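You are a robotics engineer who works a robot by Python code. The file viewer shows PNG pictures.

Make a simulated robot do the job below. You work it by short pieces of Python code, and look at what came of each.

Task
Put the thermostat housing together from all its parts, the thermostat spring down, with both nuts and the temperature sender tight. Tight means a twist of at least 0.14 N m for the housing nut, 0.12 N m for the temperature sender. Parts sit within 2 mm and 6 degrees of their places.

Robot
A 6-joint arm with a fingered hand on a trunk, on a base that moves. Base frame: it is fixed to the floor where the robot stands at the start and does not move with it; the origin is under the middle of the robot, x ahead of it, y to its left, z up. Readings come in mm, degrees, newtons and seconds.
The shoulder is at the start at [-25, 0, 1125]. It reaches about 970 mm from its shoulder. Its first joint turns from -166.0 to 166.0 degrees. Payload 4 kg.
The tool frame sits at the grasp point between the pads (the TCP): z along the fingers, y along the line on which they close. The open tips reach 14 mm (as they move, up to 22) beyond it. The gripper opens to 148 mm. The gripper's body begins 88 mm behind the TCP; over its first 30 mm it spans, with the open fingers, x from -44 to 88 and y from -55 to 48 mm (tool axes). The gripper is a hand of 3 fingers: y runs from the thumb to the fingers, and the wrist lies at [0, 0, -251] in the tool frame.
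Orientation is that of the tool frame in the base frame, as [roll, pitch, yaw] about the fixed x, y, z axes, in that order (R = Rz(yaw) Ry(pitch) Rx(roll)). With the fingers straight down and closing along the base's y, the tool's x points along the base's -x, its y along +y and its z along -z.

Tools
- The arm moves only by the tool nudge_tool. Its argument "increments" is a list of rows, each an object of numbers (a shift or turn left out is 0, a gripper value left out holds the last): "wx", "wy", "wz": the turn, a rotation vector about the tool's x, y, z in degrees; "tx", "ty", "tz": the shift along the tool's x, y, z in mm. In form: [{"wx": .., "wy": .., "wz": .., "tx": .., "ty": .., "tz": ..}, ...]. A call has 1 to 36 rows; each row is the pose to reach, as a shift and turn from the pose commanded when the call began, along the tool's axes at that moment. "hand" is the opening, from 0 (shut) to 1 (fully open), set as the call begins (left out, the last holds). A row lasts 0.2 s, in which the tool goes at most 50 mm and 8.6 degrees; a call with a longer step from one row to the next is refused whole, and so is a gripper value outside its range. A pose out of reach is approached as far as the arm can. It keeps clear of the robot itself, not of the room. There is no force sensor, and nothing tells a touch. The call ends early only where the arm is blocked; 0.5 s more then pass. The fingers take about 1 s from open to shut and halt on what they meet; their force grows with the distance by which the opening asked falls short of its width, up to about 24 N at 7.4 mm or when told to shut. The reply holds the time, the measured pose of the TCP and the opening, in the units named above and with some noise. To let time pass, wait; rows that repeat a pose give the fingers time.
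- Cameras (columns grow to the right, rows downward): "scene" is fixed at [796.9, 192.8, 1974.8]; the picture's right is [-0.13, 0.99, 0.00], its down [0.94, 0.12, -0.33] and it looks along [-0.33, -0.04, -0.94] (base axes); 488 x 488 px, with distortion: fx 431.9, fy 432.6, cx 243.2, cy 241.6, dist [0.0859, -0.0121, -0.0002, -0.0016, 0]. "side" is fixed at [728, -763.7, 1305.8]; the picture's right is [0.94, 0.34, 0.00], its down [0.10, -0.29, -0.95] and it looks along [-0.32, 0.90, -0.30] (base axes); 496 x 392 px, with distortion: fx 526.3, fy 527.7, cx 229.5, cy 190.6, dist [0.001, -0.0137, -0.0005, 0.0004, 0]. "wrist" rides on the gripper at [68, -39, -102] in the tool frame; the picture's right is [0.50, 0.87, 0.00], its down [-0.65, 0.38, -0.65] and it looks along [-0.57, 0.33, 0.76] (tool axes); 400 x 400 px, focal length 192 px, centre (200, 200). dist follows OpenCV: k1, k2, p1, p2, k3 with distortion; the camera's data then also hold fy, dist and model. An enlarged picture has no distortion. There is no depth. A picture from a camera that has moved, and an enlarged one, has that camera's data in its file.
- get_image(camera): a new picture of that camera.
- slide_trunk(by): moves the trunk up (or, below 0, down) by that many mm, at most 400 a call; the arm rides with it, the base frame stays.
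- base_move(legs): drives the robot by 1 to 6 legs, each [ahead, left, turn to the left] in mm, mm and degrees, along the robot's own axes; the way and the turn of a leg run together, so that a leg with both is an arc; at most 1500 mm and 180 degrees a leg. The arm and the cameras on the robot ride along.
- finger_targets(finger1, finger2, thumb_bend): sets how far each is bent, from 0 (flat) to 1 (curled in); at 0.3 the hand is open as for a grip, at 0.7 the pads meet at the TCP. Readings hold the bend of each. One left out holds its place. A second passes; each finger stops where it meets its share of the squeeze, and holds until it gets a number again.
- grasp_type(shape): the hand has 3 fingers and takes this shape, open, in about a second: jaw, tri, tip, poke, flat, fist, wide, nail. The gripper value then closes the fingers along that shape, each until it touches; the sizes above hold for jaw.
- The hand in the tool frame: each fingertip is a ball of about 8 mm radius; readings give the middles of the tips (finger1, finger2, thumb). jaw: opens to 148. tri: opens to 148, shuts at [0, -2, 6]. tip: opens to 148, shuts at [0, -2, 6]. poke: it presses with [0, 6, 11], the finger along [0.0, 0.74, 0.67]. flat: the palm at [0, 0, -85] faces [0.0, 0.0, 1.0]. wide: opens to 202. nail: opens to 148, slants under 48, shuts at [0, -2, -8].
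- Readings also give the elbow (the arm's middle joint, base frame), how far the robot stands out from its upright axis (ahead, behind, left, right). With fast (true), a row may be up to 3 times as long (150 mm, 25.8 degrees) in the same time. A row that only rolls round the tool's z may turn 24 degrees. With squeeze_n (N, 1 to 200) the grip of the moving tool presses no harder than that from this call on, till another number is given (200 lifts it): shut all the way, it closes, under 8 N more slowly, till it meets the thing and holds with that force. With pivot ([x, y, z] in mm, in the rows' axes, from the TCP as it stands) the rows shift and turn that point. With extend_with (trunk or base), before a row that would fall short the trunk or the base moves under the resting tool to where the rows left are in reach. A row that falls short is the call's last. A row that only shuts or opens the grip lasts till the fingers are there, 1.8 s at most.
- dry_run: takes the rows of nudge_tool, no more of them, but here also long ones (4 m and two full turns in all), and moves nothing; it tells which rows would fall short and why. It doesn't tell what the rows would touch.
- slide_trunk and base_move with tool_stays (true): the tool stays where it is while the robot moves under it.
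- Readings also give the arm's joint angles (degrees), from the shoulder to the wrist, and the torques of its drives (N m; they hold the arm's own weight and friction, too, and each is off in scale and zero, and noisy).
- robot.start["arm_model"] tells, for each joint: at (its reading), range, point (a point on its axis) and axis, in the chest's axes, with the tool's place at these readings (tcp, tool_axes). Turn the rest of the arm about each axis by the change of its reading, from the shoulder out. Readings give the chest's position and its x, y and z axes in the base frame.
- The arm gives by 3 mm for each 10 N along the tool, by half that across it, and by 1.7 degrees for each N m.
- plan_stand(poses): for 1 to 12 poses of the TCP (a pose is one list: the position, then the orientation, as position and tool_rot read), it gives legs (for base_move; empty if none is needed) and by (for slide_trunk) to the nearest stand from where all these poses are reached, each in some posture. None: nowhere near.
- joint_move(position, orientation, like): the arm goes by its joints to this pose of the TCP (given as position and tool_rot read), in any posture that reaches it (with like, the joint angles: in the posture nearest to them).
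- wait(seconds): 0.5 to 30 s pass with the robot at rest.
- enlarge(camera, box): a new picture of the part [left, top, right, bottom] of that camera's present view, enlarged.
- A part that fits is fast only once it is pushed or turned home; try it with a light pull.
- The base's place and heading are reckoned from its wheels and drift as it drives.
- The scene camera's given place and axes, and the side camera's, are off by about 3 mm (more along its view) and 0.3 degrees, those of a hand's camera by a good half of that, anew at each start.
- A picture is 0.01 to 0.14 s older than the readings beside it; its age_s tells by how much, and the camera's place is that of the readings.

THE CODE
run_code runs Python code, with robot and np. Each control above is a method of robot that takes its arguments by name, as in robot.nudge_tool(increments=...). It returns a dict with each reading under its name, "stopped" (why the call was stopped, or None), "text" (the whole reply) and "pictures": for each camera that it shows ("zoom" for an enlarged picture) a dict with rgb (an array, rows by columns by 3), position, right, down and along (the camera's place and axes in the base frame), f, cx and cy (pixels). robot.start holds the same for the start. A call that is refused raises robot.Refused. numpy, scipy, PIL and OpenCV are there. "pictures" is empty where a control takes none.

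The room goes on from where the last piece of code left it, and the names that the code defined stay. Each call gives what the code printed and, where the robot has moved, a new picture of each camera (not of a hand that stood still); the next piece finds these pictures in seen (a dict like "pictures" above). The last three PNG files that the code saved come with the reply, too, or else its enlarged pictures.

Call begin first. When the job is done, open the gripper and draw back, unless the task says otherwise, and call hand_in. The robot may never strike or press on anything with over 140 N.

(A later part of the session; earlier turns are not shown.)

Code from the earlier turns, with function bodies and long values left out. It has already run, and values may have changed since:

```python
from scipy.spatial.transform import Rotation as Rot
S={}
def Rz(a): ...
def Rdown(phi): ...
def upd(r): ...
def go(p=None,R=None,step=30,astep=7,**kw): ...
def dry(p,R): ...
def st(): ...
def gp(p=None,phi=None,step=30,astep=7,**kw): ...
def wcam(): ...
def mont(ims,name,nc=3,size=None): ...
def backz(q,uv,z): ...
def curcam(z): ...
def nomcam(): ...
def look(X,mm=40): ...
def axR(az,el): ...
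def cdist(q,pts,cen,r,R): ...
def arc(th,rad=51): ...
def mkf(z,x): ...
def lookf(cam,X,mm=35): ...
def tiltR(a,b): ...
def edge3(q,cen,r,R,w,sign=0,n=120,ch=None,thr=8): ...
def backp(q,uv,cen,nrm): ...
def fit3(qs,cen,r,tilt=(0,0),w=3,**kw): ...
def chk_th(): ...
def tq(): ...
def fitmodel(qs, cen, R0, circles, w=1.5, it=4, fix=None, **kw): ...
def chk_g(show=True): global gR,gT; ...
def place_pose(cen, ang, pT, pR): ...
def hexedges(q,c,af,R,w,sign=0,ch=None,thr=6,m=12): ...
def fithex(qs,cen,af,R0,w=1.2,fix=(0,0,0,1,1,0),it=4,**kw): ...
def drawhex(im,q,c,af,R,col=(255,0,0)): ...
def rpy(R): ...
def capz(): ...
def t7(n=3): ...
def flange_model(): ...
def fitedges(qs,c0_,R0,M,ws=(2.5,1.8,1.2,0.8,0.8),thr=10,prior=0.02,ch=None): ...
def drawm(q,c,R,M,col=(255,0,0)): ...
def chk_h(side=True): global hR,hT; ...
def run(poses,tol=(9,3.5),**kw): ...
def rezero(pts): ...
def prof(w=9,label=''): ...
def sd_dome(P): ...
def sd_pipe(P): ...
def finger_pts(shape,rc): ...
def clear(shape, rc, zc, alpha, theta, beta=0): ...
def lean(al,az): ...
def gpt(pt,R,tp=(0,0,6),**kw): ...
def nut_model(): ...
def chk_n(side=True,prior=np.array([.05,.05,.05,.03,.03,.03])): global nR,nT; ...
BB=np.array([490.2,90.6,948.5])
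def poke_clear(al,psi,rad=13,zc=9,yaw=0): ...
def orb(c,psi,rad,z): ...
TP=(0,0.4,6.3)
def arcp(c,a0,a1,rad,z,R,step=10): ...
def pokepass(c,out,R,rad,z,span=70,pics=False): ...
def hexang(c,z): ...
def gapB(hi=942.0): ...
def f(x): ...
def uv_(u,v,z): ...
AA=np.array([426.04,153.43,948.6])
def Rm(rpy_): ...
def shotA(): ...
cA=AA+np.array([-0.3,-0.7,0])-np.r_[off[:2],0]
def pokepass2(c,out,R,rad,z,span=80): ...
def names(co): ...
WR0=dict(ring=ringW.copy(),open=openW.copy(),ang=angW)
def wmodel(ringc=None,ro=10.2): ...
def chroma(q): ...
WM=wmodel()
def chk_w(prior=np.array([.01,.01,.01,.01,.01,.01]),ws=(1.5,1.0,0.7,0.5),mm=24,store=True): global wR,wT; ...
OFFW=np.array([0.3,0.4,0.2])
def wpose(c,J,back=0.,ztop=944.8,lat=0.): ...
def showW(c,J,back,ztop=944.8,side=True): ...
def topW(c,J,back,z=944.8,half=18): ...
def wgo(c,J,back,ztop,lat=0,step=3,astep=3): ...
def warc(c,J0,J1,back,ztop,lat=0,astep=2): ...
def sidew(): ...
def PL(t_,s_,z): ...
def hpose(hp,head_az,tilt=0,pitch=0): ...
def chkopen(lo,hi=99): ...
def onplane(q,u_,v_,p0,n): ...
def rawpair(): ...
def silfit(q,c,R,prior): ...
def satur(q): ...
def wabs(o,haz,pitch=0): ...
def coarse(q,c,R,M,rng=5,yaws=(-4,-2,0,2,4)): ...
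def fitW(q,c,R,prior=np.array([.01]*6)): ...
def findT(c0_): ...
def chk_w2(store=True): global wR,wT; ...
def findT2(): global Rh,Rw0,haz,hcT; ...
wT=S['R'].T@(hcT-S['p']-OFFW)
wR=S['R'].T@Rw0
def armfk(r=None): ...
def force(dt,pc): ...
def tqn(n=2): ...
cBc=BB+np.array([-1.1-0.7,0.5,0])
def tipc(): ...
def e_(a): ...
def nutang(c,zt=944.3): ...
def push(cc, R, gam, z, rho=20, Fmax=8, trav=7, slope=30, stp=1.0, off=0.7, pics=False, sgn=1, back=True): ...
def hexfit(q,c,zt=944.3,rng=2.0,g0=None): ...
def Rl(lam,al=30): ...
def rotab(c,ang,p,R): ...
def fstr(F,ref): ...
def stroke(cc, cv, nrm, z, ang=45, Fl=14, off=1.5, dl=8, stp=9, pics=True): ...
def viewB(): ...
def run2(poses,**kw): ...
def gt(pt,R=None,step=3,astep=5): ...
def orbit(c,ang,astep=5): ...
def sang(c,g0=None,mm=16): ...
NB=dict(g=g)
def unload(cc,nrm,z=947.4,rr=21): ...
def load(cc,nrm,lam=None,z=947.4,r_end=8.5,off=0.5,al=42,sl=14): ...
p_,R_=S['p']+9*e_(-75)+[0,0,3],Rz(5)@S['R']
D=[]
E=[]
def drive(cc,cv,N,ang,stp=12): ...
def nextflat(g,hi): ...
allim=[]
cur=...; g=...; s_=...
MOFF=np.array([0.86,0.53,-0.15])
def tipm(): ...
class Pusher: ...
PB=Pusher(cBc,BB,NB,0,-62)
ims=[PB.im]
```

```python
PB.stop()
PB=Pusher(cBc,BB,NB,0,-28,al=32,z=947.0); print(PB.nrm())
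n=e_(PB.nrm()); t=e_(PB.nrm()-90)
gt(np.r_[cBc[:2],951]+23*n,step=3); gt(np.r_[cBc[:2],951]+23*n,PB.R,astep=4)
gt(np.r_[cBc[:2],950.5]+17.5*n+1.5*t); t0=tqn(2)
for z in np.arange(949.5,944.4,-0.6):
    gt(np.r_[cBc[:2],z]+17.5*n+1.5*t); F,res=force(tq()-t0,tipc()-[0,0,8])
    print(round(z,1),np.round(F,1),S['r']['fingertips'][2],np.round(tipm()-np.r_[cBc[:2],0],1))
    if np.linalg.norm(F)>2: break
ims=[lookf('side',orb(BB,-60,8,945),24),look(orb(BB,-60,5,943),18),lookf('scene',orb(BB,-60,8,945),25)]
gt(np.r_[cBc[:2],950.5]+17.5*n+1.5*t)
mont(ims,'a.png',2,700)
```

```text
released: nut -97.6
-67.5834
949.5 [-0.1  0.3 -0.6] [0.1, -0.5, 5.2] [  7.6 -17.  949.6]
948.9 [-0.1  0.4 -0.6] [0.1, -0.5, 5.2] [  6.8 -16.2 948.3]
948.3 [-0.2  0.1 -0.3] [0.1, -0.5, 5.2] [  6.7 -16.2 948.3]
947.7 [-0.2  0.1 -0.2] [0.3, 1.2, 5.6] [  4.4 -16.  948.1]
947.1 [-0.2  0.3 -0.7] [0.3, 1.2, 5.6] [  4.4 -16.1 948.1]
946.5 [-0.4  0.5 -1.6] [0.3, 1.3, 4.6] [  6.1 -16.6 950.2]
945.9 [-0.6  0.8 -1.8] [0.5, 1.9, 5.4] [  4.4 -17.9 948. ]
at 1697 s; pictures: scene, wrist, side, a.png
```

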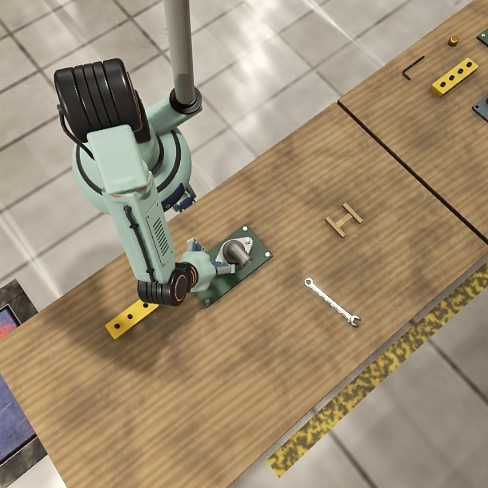

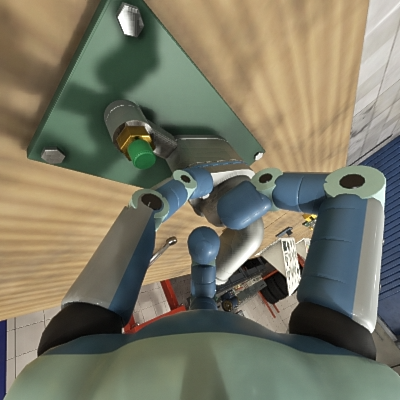

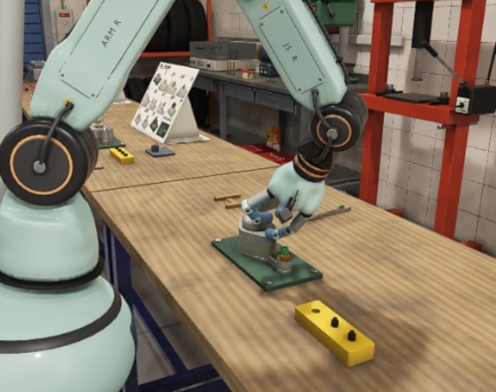

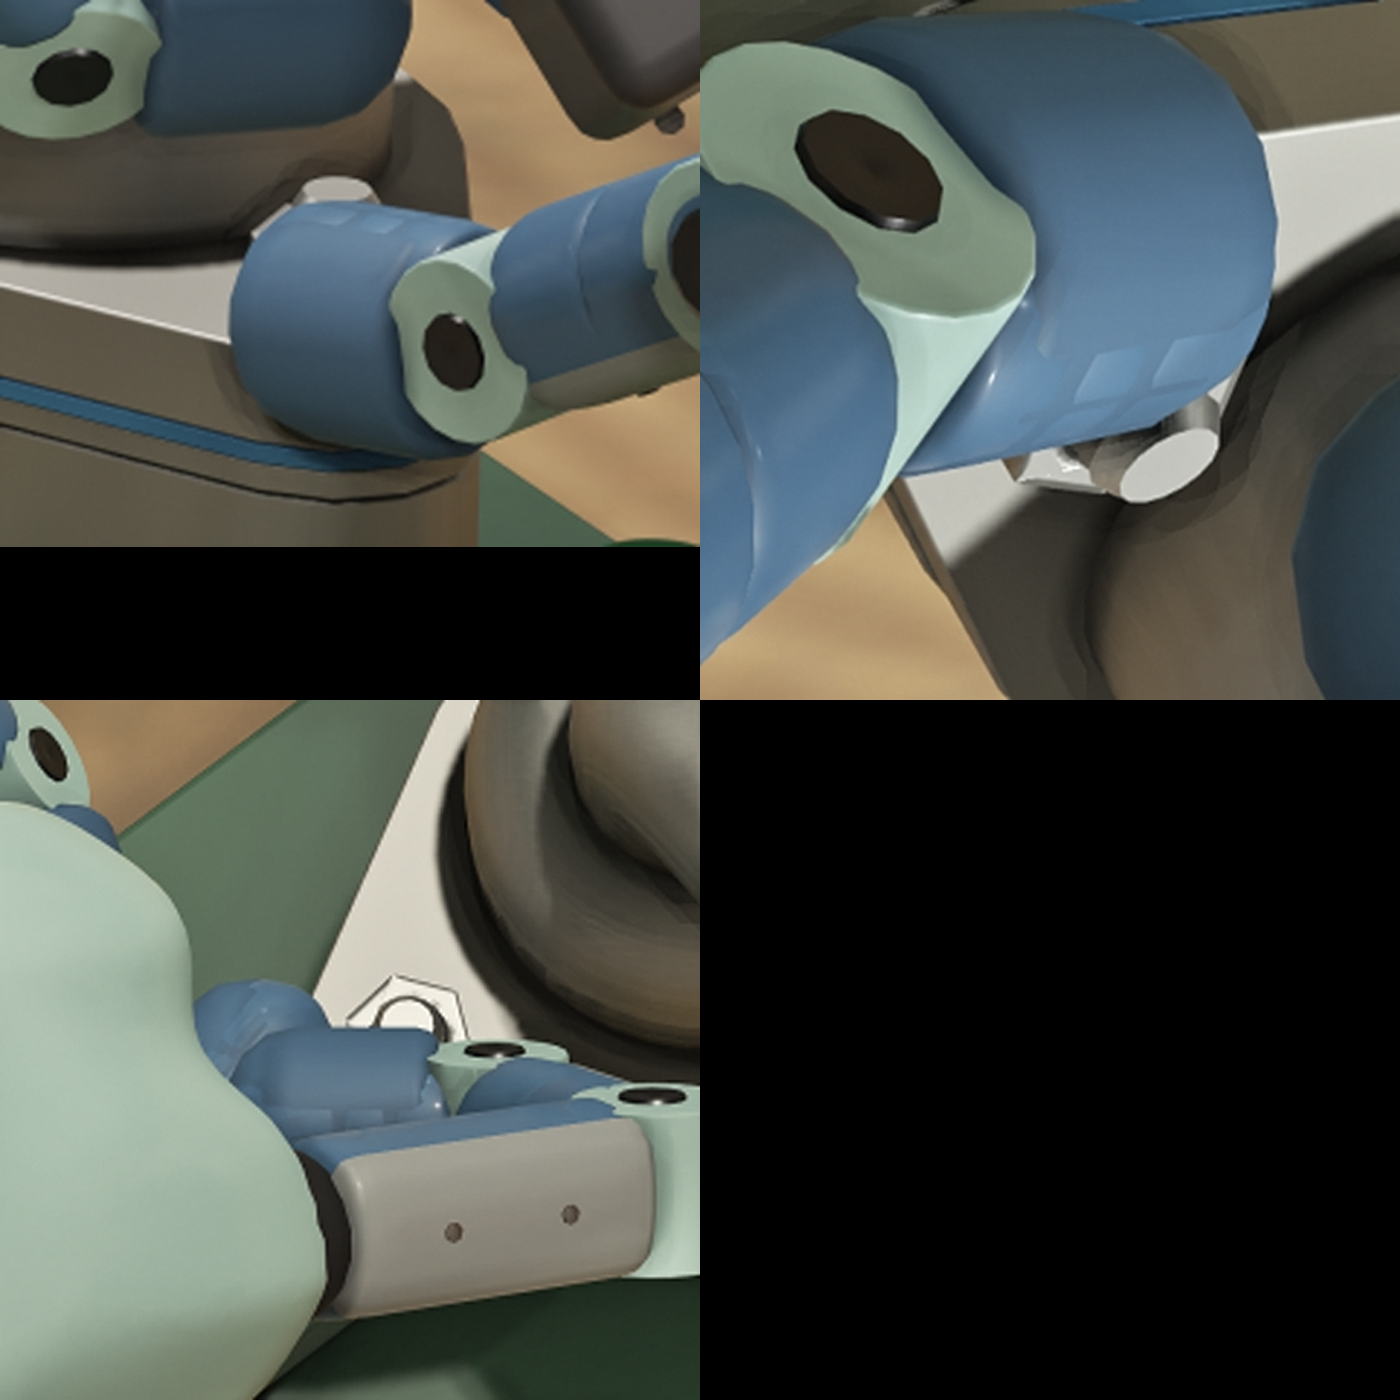

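```python
def sang(c,g0=None,mm=16):
    q=lookf('scene',np.r_[c[:2],944.3],mm); ga,d,s_,im=hexfit(q,c+np.array([-0.35,-0.25,0]),rng=0.5,g0=g0)
    k=im.shape[0]; return ga,d,s_,im[k//4:3*k//4,k//4:3*k//4]
PB.z=948.2
PB.start(off=0.0); ims=[PB.im]
for Fn,rho in [(5,5),(8,10),(9,15),(10,20),(10,25),(10,30),(10,30),(10,35),(10,35),(10,40)]:
    PB.step(Fn,rho,el=24); ims.append(PB.im)
    if PB.x>5.5: print('at the corner'); break
mont(ims,'a.png',6,260)
```

```text
nut -97.3 | Fn 2.5 Ft 1.2 Fv 2.3 rho 26 | ball x -1.4 r 14.9 z 948.2 | T 0.004 [0.1, 0.3, 6.5]
nut -97.6 | Fn 2.3 Ft 0.6 Fv 1.3 rho 14 | ball x 1.0 r 15.2 z 949.6 | T 0.006 [0.1, 0.3, 6.5]
nut -108.3 | Fn 3.3 Ft 1.8 Fv 3.6 rho 28 | ball x -4.1 r 12.1 z 947.7 | T -0.001 [0.1, 0.3, 6.5]
nut -108.3 | Fn 7.5 Ft 1.5 Fv 4.5 rho 11 | ball x -3.8 r 11.6 z 948.6 | T -0.019 [-0.6, 0.0, 5.9]
nut -108.3 | Fn 10.7 Ft 2.2 Fv 5.5 rho 11 | ball x -4.2 r 11.1 z 949.0 | T -0.026 [-0.6, 0.0, 5.9]
nut -94.3 | Fn 7.9 Ft -3.2 Fv 2.4 rho -22 | ball x 3.4 r 11.1 z 948.9 | T 0.006 [0.0, 0.2, 6.2]
nut -85.6 | Fn 6.3 Ft -5.8 Fv 3.3 rho -42 | ball x 9.1 r 8.7 z 947.2 | T -0.014 [0.0, 0.3, 5.0]
at the corner
at 1710 s; pictures: scene, wrist, side, a.png
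```

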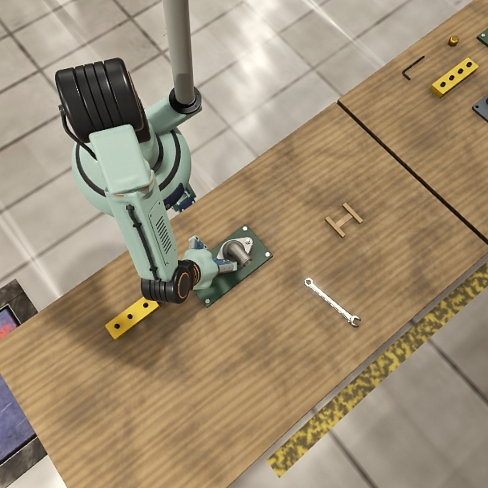

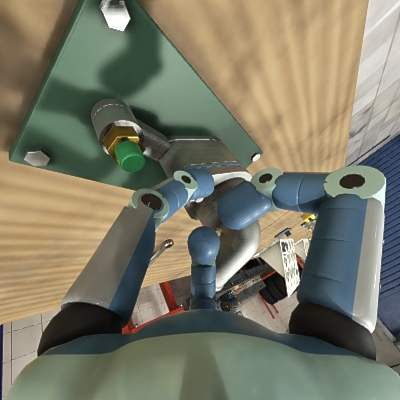

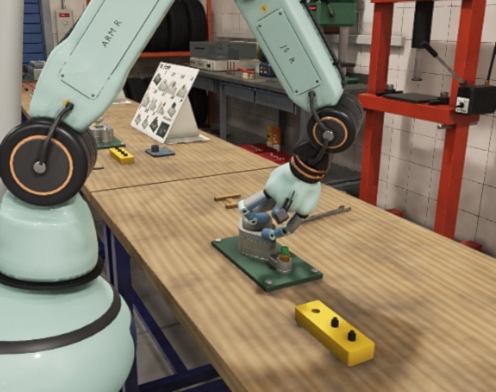

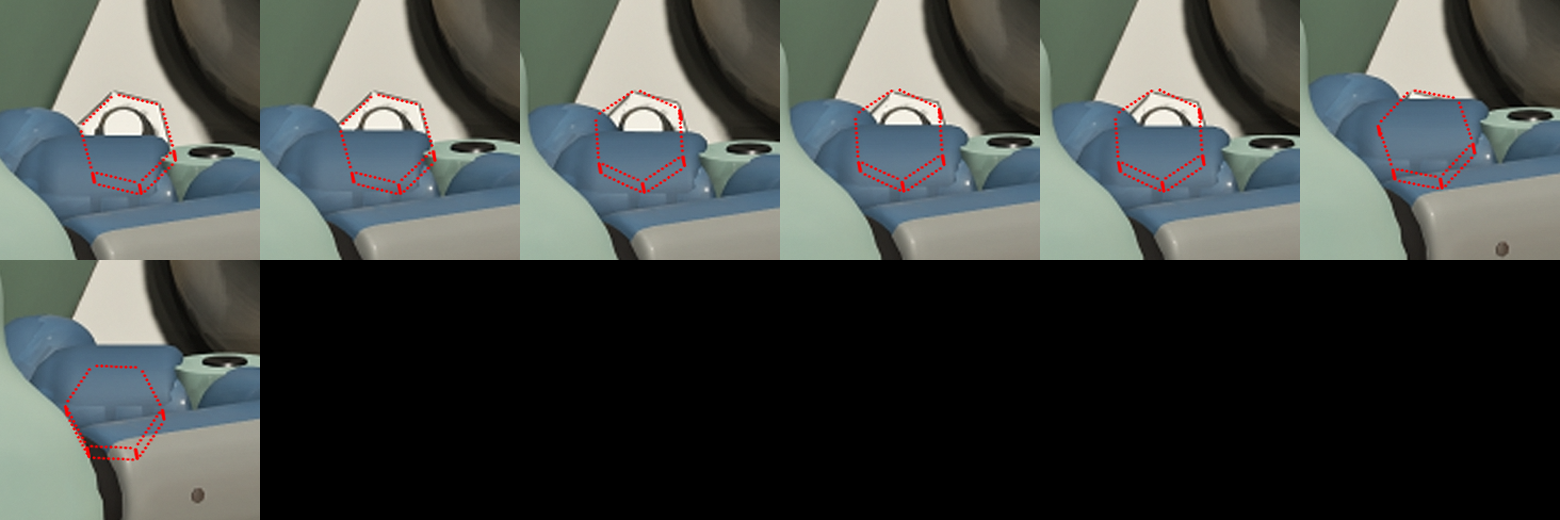

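```python
b=tipm(); n=(b-np.r_[cBc[:2],b[2]]); n/=np.linalg.norm(n)
gt(b+1.0*n+[0,0,0.5],step=2); gt(b+8*n+[0,0,3],step=3)
gt(orb(cBc,-75,26,952),Rl(-75,42),step=4,astep=5)
g,d,s_,im=sang(BB,g0=-105); print(g,d,s_); NB['g']=g
mont([im,lookf('side',BB-[0,0,6],20)],'a.png',2,600)
```

```text
-88.0 [0.   0.09] 352.0047285412686
at 1714 s; pictures: scene, wrist, side, a.png
```

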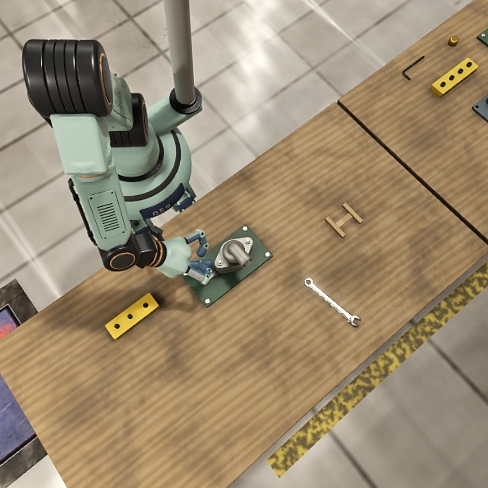

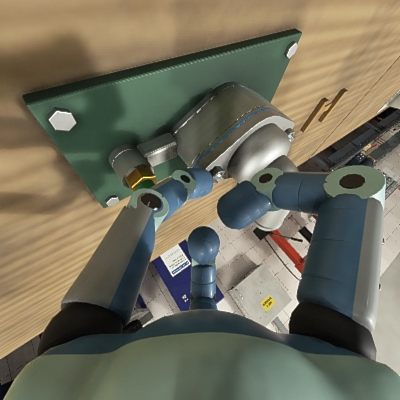

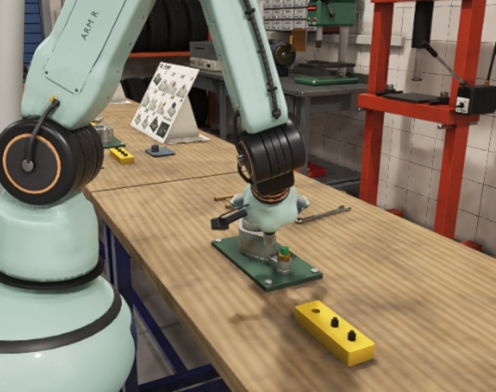

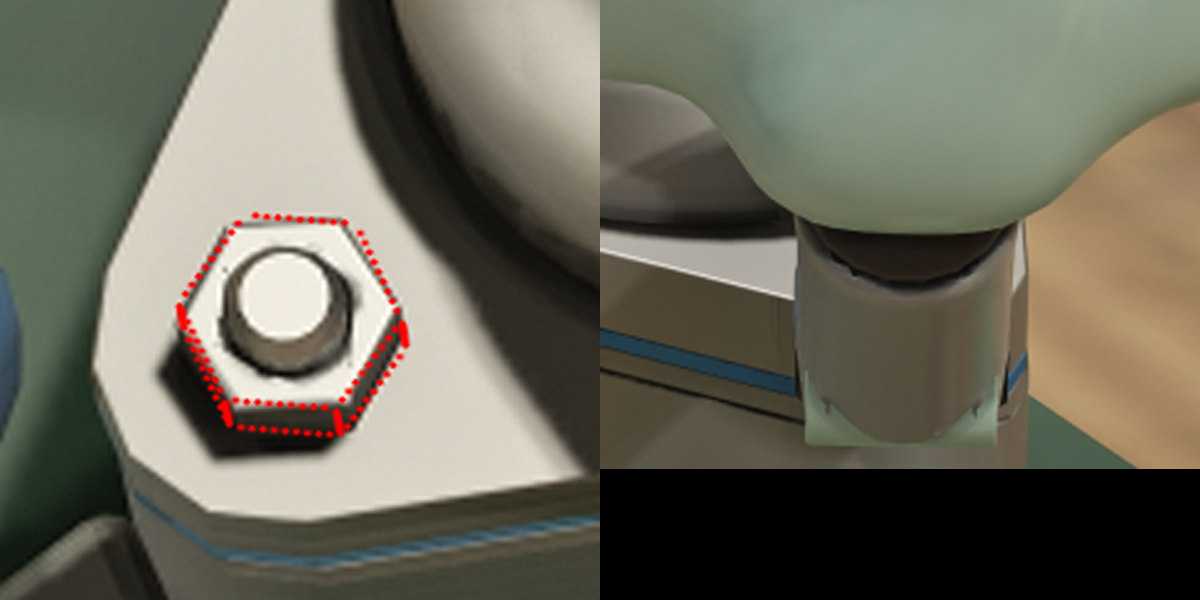

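```python
g,d,s_,im=sang(BB,g0=-83); NB['g']=g; print(g,s_)
nrm=g+30
gt(orb(cBc,nrm,24,950),Rl(nrm,46),step=3,astep=5)
t0=tqn(2)
load(cBc,nrm,z=946.3,r_end=9.0,off=2.0,al=46,sl=14)
F,_=force(tq()-t0,orb(cBc,nrm,6.5,940)); print(fstr(F,nrm+180),np.round(tipm()-np.r_[cBc[:2],0],1),S['r']['fingertips'][2])
g,d,s_,im=sang(BB,g0=g); NB['g']=g; print(g)
done,ok,ims=drive(cBc,BB,NB,nrm+79,7); cur=nrm-done
unload(cBc,cur); g,d,s_,im2=sang(BB,g0=NB['g']); NB['g']=g; print('free',g)
nrm=nextflat(NB['g'],-10); print('flat',nrm)
orbit(cBc,nrm-cur,7); t0=tqn(2); load(cBc,nrm,z=946.3,r_end=9.0,off=2.0,al=46,sl=14)
F,_=force(tq()-t0,orb(cBc,nrm,6.5,940)); print(fstr(F,nrm+180),np.round(tipm()-np.r_[cBc[:2],0],1),S['r']['fingertips'][2])
g,d,s_,im3=sang(BB,g0=NB['g']); NB['g']=g; print(g)
done,ok,ims2=drive(cBc,BB,NB,18,6); cur=nrm-done
mont([im]+ims+[im2,im3]+ims2,'a.png',5,320)
```

```text
-79.5 450.2918164889667
F 12.8 Fh 11.4 az-ref -4 el 27 [  8.  -11.4 948.2] [-0.2, 1.1, 5.0]
-78.75
  hand 6 nut 0.6 (-79.4) 368 [ 4.1 -3.6  1. ]
  hand 12 nut 0.3 (-79.0) 382 [ 4.4 -3.7  2.4]
  hand 18 nut 2.9 (-81.6) 396 [ 3.  -5.6  1.1]
  hand 24 nut 0.5 (-79.3) 406 [ 2.2 -5.   1.2]
  hand 30 nut 0.1 (-78.9) 408 [ 2.  -5.5  1.2]
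  lagging
free -79.89999999999998
flat -49.89999999999998
F 14.7 Fh 13.4 az-ref -5 el 25 [  8.2 -11.9 948.4] [-0.7, 0.8, 5.8]
-79.14999999999998
  hand 6 nut -0.3 (-78.8) 376 [ 3.9 -3.1  1.6]
  hand 12 nut -0.1 (-79.0) 386 [ 2.9 -4.6  1.8]
  hand 18 nut 0.1 (-79.2) 392 [ 3.5 -3.3  2.7]
at 1733 s; pictures: scene, wrist, side, a.png
```

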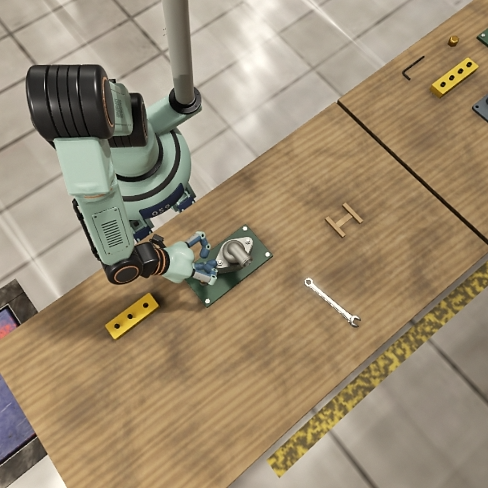

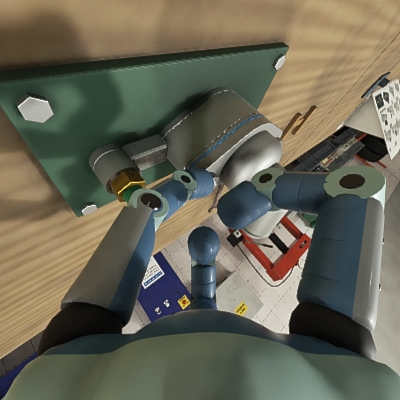

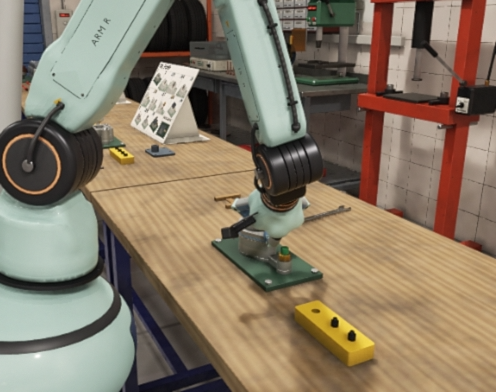

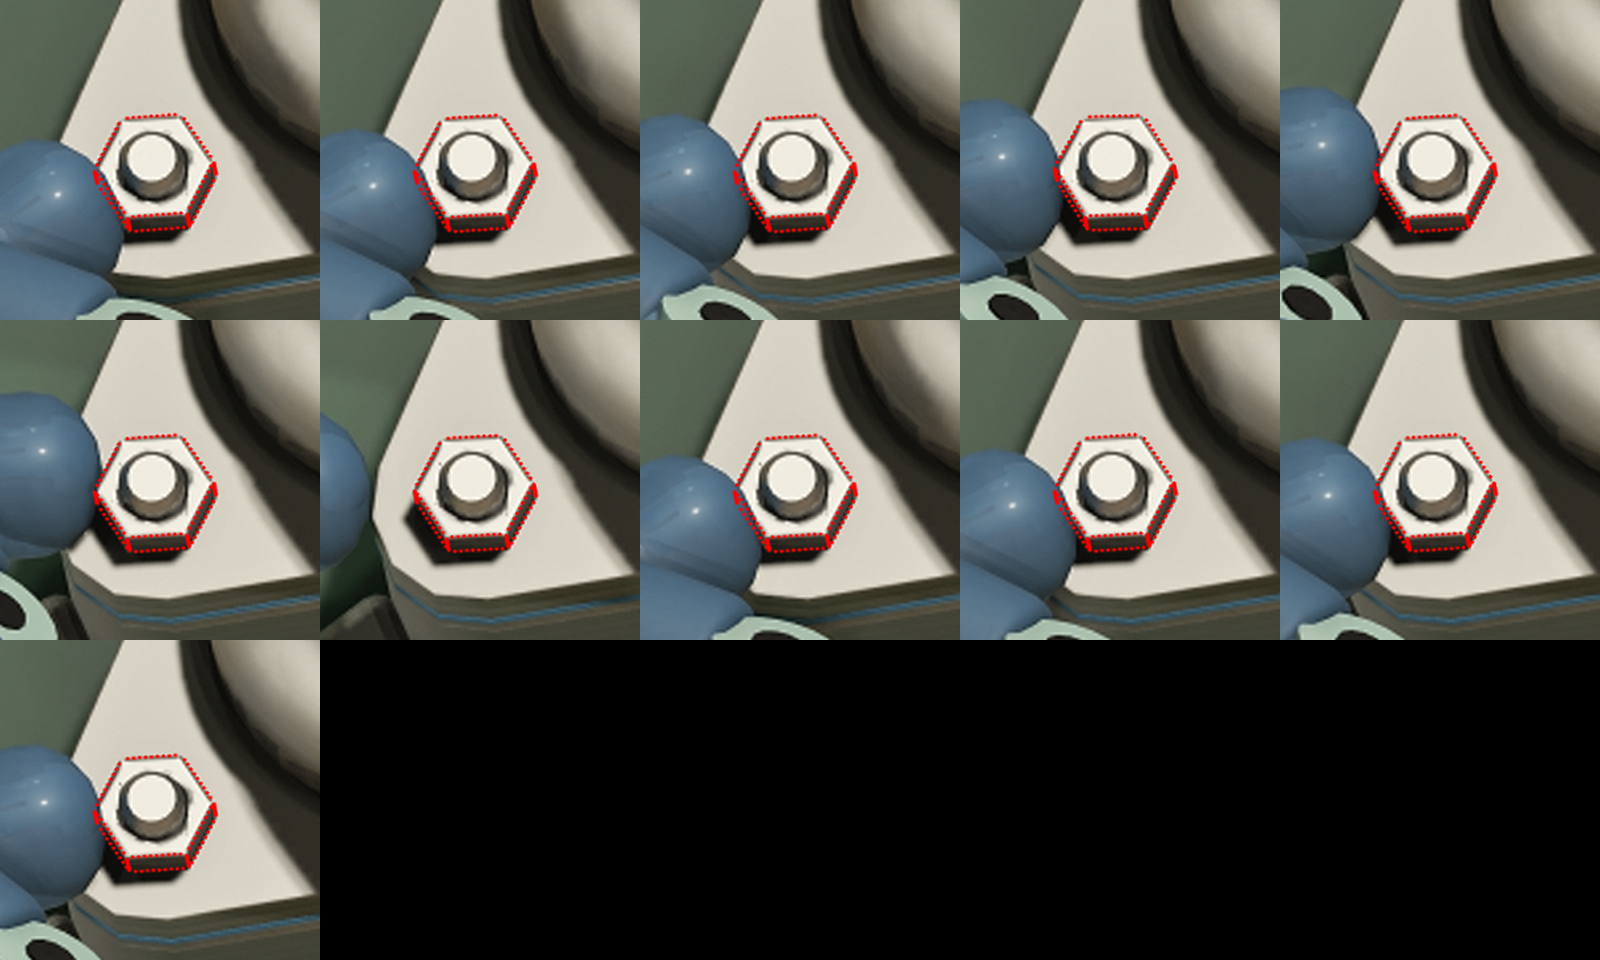

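```python
unload(cBc,cur); orbit(cBc,nrm-5-cur,7)
def stepx(s,Fn,x,el=21,gain=0.42,mx=3.0):
    n=e_(s.nrm()); t=e_(s.nrm()-90*s.sgn)
    d=-gain*(Fn-s.Fn)*n-np.array([0,0,0.3*(Fn*np.tan(np.radians(el))+s.F[2])])
    if np.linalg.norm(d)>mx: d*=mx/np.linalg.norm(d)
    d=d+t*np.clip(0.5*(x-s.x),-1,1)
    gt(tipc()+d,step=1.5); s.path.append(tipc().copy()); s.read()
Pusher.stepx=stepx
PB=Pusher(cBc,BB,NB,0,nrm-5,al=44,z=946.8); print(PB.nrm())
PB.start(off=2.5); ims=[PB.im]
for Fn in [7,12,16,20,24,28,32]:
    PB.stepx(Fn,2.8); ims.append(PB.im)
    if PB.x>6 or PB.b[2]>951.5: print('off'); break
mont(ims,'a.png',4,400)
mont([look(orb(BB,nrm,8,944),25),lookf('side',orb(BB,nrm,25,950),50)],'b.png',2,600)
```

```text
-49.249999999999986
nut -79.0 | Fn 3.9 Ft -0.1 Fv 2.4 rho -2 | ball x 3.3 r 17.7 z 948.2 | T 0.012 [-0.3, 0.6, 4.9]
nut -79.0 | Fn 5.3 Ft -0.4 Fv 3.0 rho -5 | ball x 3.3 r 17.2 z 948.1 | T 0.015 [-0.3, 0.6, 4.9]
nut -79.0 | Fn 10.2 Ft -1.1 Fv 4.5 rho -6 | ball x 2.6 r 13.8 z 948.8 | T 0.019 [0.2, 0.6, 6.4]
nut -79.2 | Fn 14.5 Ft -2.0 Fv 6.7 rho -8 | ball x 2.7 r 14.0 z 947.6 | T 0.026 [0.2, 0.6, 6.4]
nut -80.5 | Fn 18.6 Ft -2.1 Fv 8.5 rho -6 | ball x 3.0 r 13.3 z 949.6 | T 0.043 [0.2, 0.6, 6.4]
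nut -84.2 | Fn 22.3 Ft -2.0 Fv 10.9 rho -5 | ball x 1.8 r 12.1 z 948.1 | T 0.028 [0.2, 0.6, 6.4]
nut -85.0 | Fn 27.0 Ft -2.0 Fv 12.3 rho -4 | ball x 2.6 r 13.4 z 948.5 | T 0.058 [1.1, -0.8, 5.4]
nut -85.0 | Fn 29.3 Ft -2.9 Fv 13.1 rho -6 | ball x 3.2 r 12.8 z 948.4 | T 0.075 [0.2, -2.0, 6.2]
at 1748 s; pictures: scene, wrist, side, a.png, b.png
```

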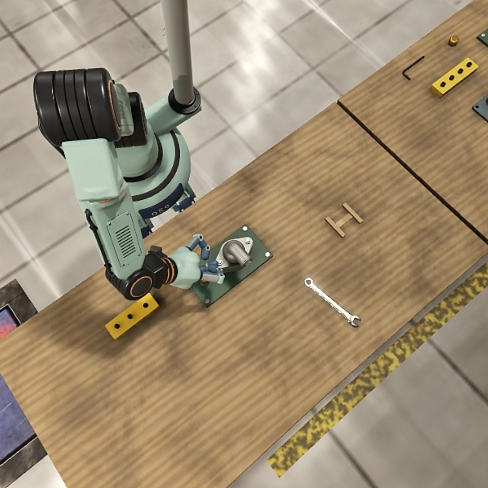

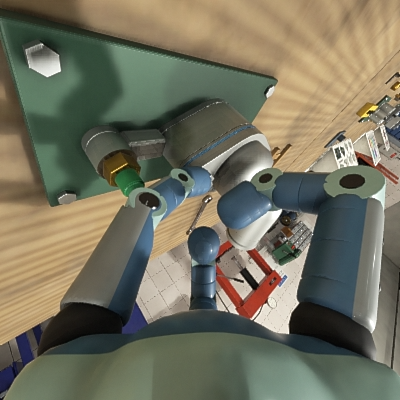

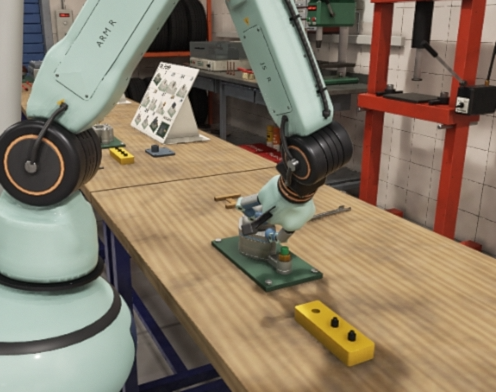

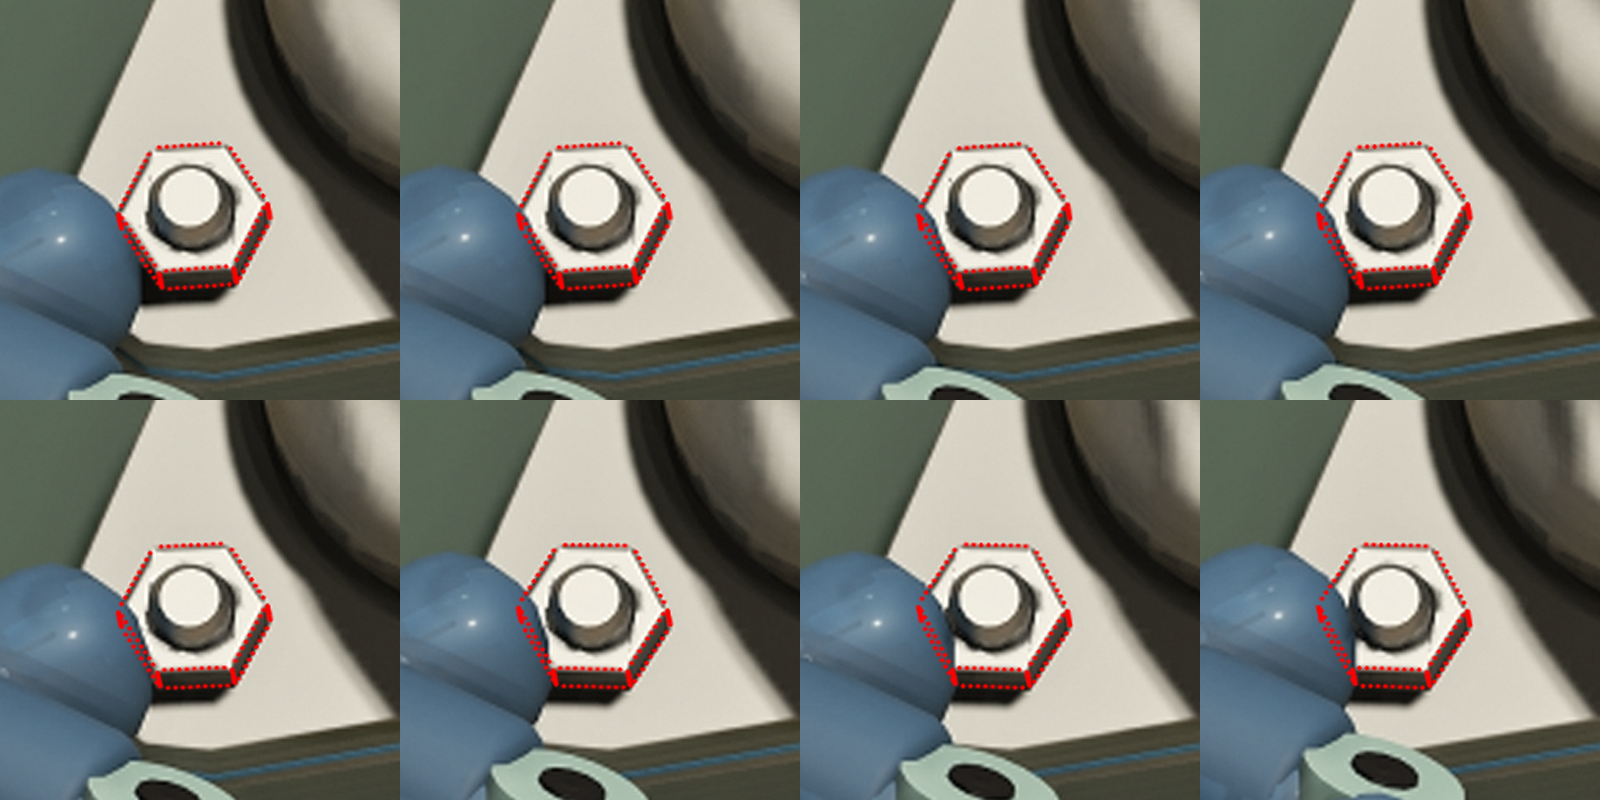

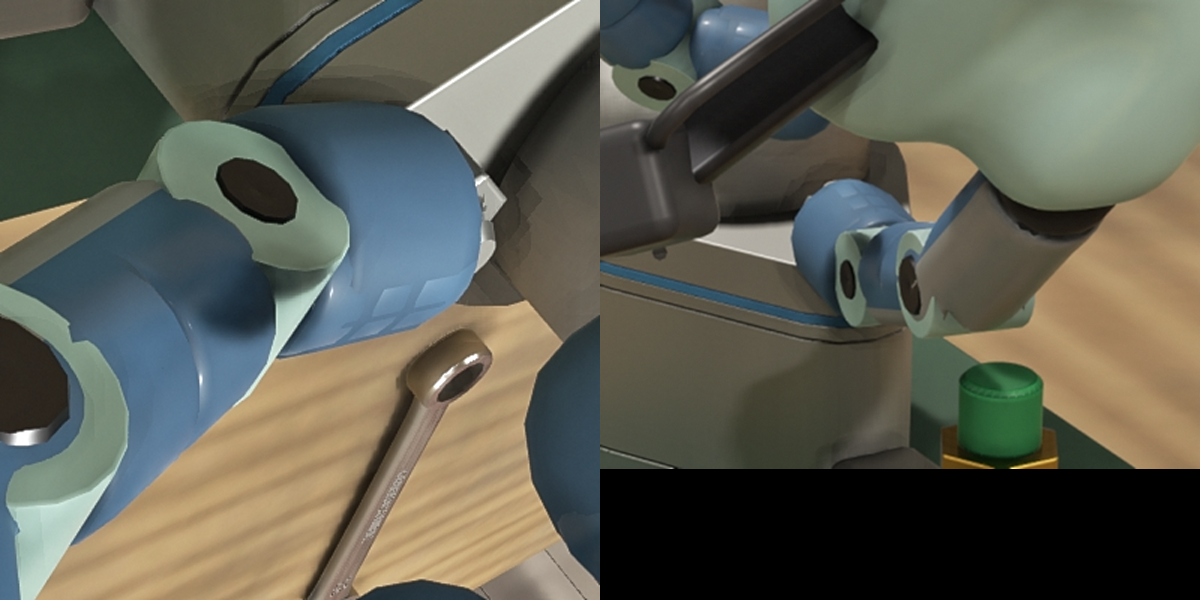

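```python
PB.stop()
print(S)
import inspect
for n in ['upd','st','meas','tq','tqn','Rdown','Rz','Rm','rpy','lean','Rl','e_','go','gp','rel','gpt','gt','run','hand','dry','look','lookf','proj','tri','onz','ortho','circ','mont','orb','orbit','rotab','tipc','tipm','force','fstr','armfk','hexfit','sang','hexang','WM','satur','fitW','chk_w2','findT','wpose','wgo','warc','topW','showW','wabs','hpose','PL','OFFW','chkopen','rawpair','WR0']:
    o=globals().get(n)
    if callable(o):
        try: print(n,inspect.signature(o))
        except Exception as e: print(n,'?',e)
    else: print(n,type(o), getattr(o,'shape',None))
```

```text
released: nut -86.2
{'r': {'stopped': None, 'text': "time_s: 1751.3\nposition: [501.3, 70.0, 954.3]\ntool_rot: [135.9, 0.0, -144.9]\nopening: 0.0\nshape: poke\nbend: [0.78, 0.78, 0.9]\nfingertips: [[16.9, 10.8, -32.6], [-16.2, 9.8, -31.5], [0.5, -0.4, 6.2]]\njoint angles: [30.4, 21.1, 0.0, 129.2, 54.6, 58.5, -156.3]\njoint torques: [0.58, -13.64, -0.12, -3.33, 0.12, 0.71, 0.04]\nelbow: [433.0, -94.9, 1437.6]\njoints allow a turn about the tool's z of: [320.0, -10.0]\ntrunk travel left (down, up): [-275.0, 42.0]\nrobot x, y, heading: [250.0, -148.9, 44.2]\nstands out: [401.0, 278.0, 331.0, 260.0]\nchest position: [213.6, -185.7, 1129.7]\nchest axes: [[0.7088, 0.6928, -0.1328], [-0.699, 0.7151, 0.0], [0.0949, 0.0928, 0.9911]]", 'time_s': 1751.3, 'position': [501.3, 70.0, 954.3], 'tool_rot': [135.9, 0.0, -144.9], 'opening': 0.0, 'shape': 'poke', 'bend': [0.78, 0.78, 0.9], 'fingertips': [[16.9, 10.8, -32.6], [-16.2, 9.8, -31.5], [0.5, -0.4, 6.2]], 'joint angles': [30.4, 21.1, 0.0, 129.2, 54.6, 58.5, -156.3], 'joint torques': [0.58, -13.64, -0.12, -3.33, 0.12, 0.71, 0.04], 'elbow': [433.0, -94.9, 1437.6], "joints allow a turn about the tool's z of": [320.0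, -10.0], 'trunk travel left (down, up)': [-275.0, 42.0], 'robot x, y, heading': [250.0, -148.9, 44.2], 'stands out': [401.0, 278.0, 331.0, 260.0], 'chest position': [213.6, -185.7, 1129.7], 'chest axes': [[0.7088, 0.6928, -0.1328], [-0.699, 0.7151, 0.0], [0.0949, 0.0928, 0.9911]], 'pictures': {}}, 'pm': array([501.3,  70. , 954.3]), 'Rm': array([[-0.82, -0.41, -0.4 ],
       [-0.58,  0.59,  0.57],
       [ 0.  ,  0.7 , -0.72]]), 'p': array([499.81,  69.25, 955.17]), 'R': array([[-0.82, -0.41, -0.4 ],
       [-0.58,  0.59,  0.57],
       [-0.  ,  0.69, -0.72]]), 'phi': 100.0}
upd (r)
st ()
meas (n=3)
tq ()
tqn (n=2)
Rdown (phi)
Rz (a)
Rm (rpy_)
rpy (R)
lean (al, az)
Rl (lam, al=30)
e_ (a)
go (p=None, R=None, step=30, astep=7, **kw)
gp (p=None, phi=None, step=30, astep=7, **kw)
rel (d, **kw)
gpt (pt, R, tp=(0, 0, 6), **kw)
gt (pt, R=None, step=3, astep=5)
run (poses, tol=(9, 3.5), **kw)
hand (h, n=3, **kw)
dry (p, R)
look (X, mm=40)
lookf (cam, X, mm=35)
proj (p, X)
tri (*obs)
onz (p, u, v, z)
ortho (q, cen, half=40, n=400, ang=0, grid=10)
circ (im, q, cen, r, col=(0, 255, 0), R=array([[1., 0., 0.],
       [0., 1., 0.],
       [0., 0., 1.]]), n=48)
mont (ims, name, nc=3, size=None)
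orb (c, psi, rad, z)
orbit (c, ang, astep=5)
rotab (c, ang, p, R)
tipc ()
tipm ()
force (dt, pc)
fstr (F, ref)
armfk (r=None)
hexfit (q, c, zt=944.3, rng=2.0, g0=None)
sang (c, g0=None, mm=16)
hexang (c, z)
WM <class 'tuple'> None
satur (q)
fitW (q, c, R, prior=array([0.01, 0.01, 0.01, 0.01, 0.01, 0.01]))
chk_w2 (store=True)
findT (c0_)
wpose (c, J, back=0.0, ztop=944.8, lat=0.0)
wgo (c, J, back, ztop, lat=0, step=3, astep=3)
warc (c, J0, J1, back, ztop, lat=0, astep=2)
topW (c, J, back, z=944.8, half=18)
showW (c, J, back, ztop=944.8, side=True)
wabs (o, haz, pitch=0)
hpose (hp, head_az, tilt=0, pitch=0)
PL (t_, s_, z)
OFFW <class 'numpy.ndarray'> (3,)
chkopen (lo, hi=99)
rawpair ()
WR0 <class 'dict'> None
at 1751 s; pictures: scene, wrist, side, 2377_zoom.png
```

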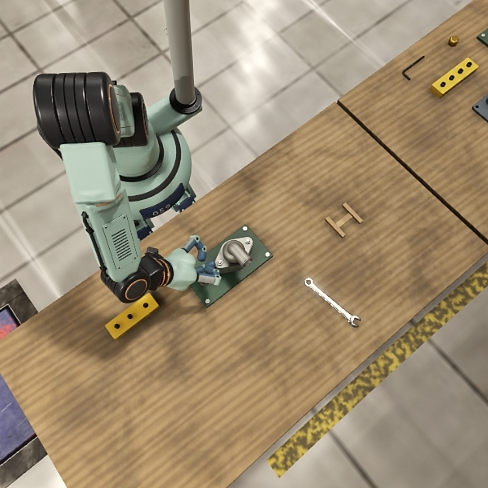

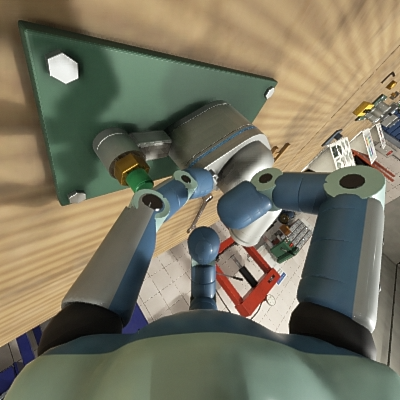

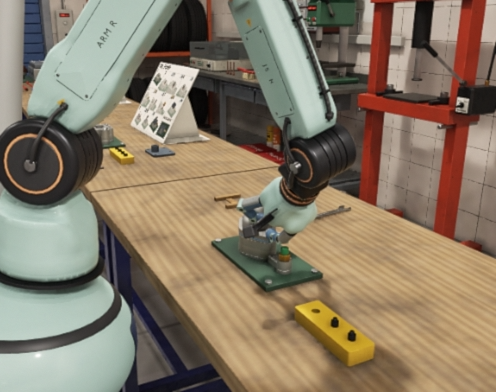

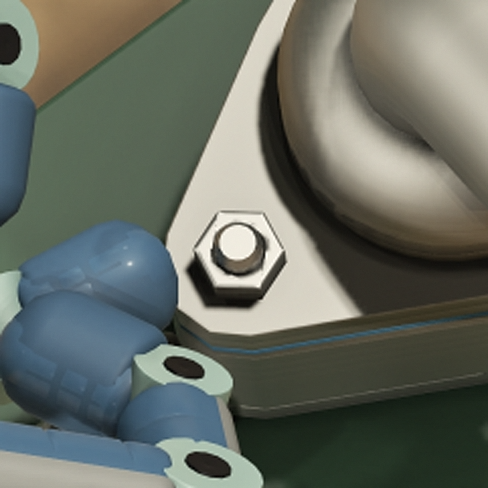

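```python
go(S['p']+np.array([8,-10,25]),S['R'],step=10)
go(S['p']+np.array([10,-15,60]),S['R'],step=20)
print(st())
print(OFFW,WR0,[np.shape(x) for x in WM]); print(wT,wR)
print(robot.start['text'])
```

```text
pos [ 519.5   43.3 1040. ] err [ 1.69 -0.95 -0.17] rerr [-0.02 -0.14  0.1 ] phi 125.3 open 0.0 tips [[16.9, 10.8, -32.6], [-16.2, 9.8, -31.5], [0.5, -0.4, 6.2]] q [35.7, 11.1, 0.0, 124.8, 46.0, 70.1, -146.2]
None
[0.3 0.4 0.2] {'ring': array([503.15, 318.63, 887.  ]), 'open': array([594.42, 441.59, 885.  ]), 'ang': np.float64(53.415498202303795)} [(77, 3), (77, 3), (77,)]
[70.29 -5.57  3.98] [[ 0.97 -0.25 -0.01]
 [-0.25 -0.97  0.02]
 [-0.02 -0.01 -1.  ]]
time_s: 0.0
position: [300.0, -285.8, 1150.4]
tool_rot: [180.0, -0.1, 180.0]
opening: 147.7
shape: jaw
bend: [0.3, 0.3, 0.3]
fingertips: [[71.8, 40.3, 5.9], [-71.0, 40.9, 6.2], [-0.5, -82.4, 6.2]]
joint angles: [45.0, 3.4, 0.0, 102.2, 5.8, 69.1, -136.8]
joint torques: [0.78, -11.32, -0.27, -6.44, -0.06, 0.04, 0.02]
elbow: [69.6, -40.2, 1487.6]
trunk travel left (down, up): [-274.0, 42.0]
robot x, y, heading: [0.3, 1.8, -0.0]
stands out: [383.0, 278.0, 331.0, 376.0]
chest position: [-55.2, 0.6, 1129.3]
chest axes: [[0.9911, 0.0, -0.1328], [0.0, 1.0, 0.0], [0.1328, 0.0, 0.9911]]
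at 1753 s; pictures: scene, wrist, side
```

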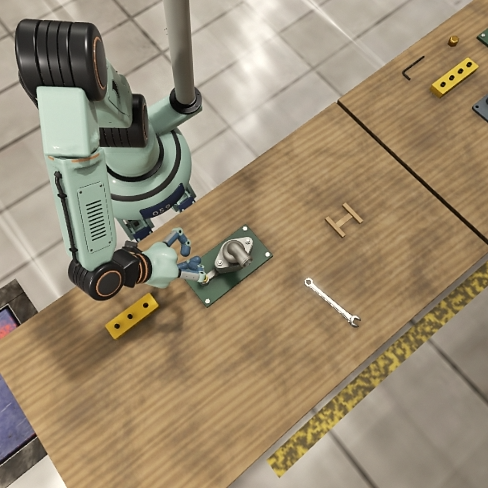

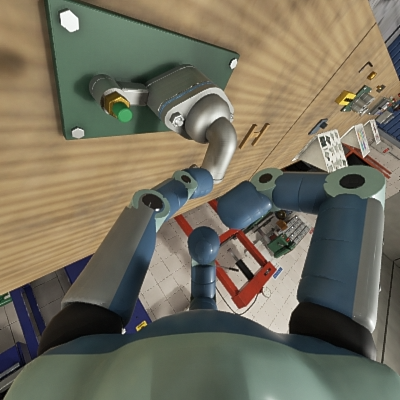

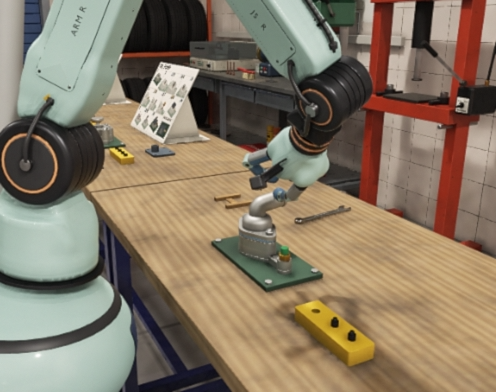

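```python
print(AA,BB,cA,cBc,TP,MOFF)
gA=sang(AA); gB=sang(BB); print(gA[:3],gB[:3])
a=lookf('side',np.r_[AA[:2],943],16); b=lookf('side',np.r_[BB[:2],943],16)
mont([gA[3],gB[3],a['rgb'],b['rgb']],'n.png',nc=2,size=400)
```

```text
[426.04 153.43 948.6 ] [490.2  90.6 948.5] [424.64 151.35 948.6 ] [488.4  91.1 948.5] (0, 0.4, 6.3) [ 0.86  0.53 -0.15]
(np.float64(57.25), array([-0.5 ,  0.25]), np.float64(450.1631689242262)) (np.float64(35.0), array([ 0.32, -0.16]), np.float64(459.80270474576366))
at 1753 s; pictures: n.png
```

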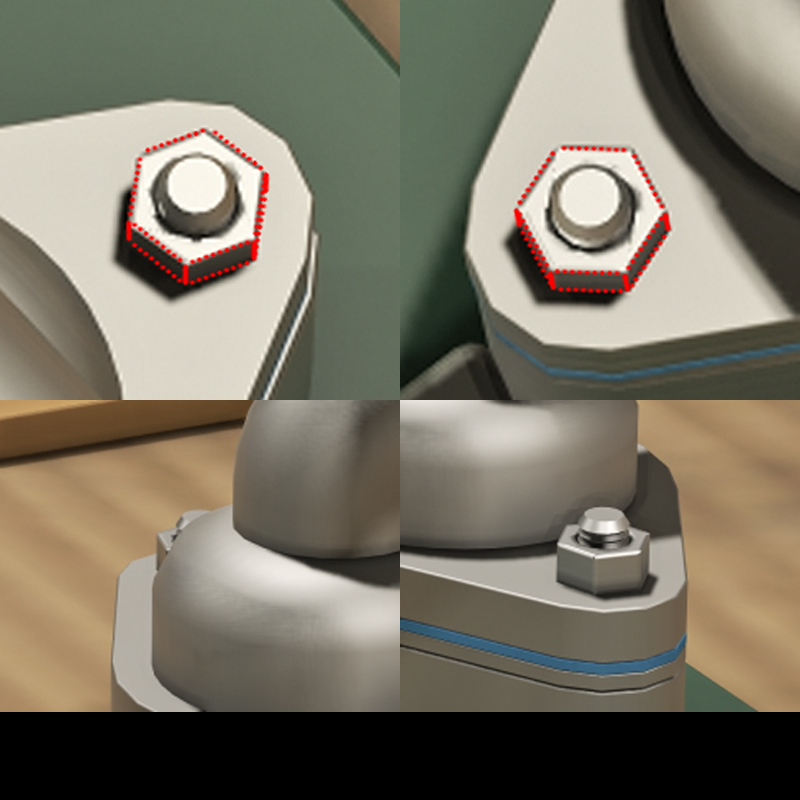

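```python
go([505,60,1075],Rdown(125.3),step=25,astep=6); S['phi']=125.3
gp([400,170,1075],phi=-15,step=25,astep=8)
st()
for lam in (170,165,135,105,100):
    R=Rl(lam,42); p=np.r_[cA[:2],947.4]+10*e_(lam)-R@np.array(TP)
    print(lam,dry(p,R)[:200])
```

```text
pos [ 399.3  170.8 1075.5] err [-0.7  0.8  0.5] rerr [ 0.24 -0.27  0.3 ] phi -14.7 open 0.0 tips [[16.9, 10.8, -32.6], [-16.2, 9.8, -31.5], [0.5, -0.4, 6.2]] q [-21.3, -2.4, 0.0, 120.5, -3.6, 54.5, 82.3]
170 every row is in reach
fingertips at the last pose, as now bent (base frame): [[399.0, 174.0, 983.0], [394.0, 141.0, 982.0], [415.0, 154.0, 947.0]]
165 every row is in reach
fingertips at the last pose, as now bent (base frame): [[401.0, 176.0, 983.0], [394.0, 144.0, 982.0], [415.0, 155.0, 947.0]]
135 every row is in reach
fingertips at the last pose, as now bent (base frame): [[417.0, 185.0, 983.0], [394.0, 161.0, 982.0], [418.0, 159.0, 947.0]]
105 every row is in reach
fingertips at the last pose, as now bent (base frame): [[434.0, 184.0, 983.0], [402.0, 175.0, 982.0], [423.0, 162.0, 947.0]]
100 every row is in reach
fingertips at the last pose, as now bent (base frame): [[437.0, 184.0, 983.0], [405.0, 177.0, 982.0], [423.0, 162.0, 947.0]]
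at 1759 s; pictures: scene, wrist, side
```

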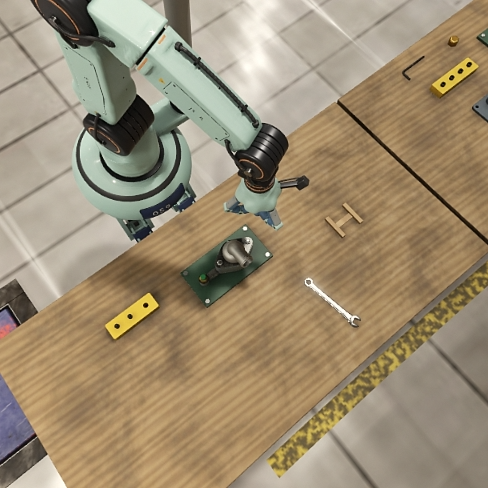

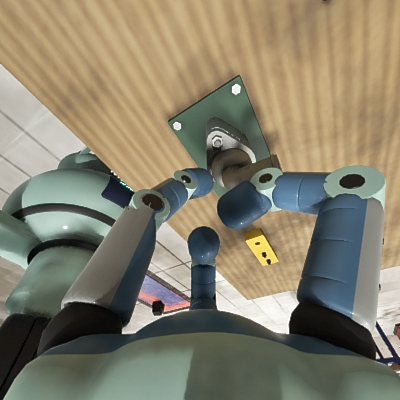

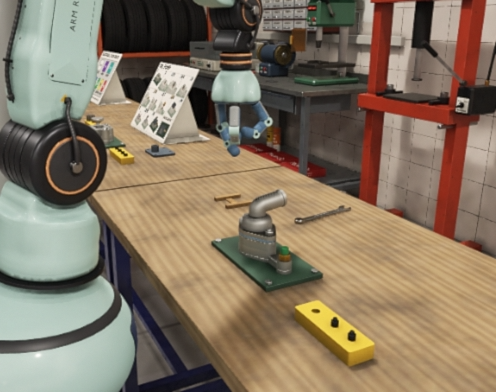

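```python
NA={'g':57.25}
def sangA(c,g0=None,mm=16): return sang(np.array(AA)+np.array([-0.4,0.25,0]),g0,mm)
R=Rl(160,42)
gt(np.r_[cA[:2],1010]+30*e_(147),R,step=15,astep=6)
gt(np.r_[cA[:2],965]+22*e_(147),R,step=10)
gt(np.r_[cA[:2],950]+20*e_(147),R,step=4)
st(); print(tipm()-np.r_[cA[:2],0])
g=sangA(AA,57); print(g[:3]); mont([g[3]],'n.png',nc=1,size=400)
```

```text
pos [403.5 164.9 953.9] err [-0.13  1.11 -0.51] rerr [ 0.09 -0.35 -0.  ] phi -20.2 open 0.0 tips [[16.9, 10.8, -32.6], [-16.2, 9.8, -31.5], [0.5, -0.4, 6.2]] q [-44.6, 22.4, 0.0, 127.6, -56.0, 58.2, 154.6]
[-18.18  12.18 949.2 ]
(np.float64(57.25), array([0.33, 0.08]), np.float64(448.550683116912))
at 1764 s; pictures: scene, wrist, side, n.png
```

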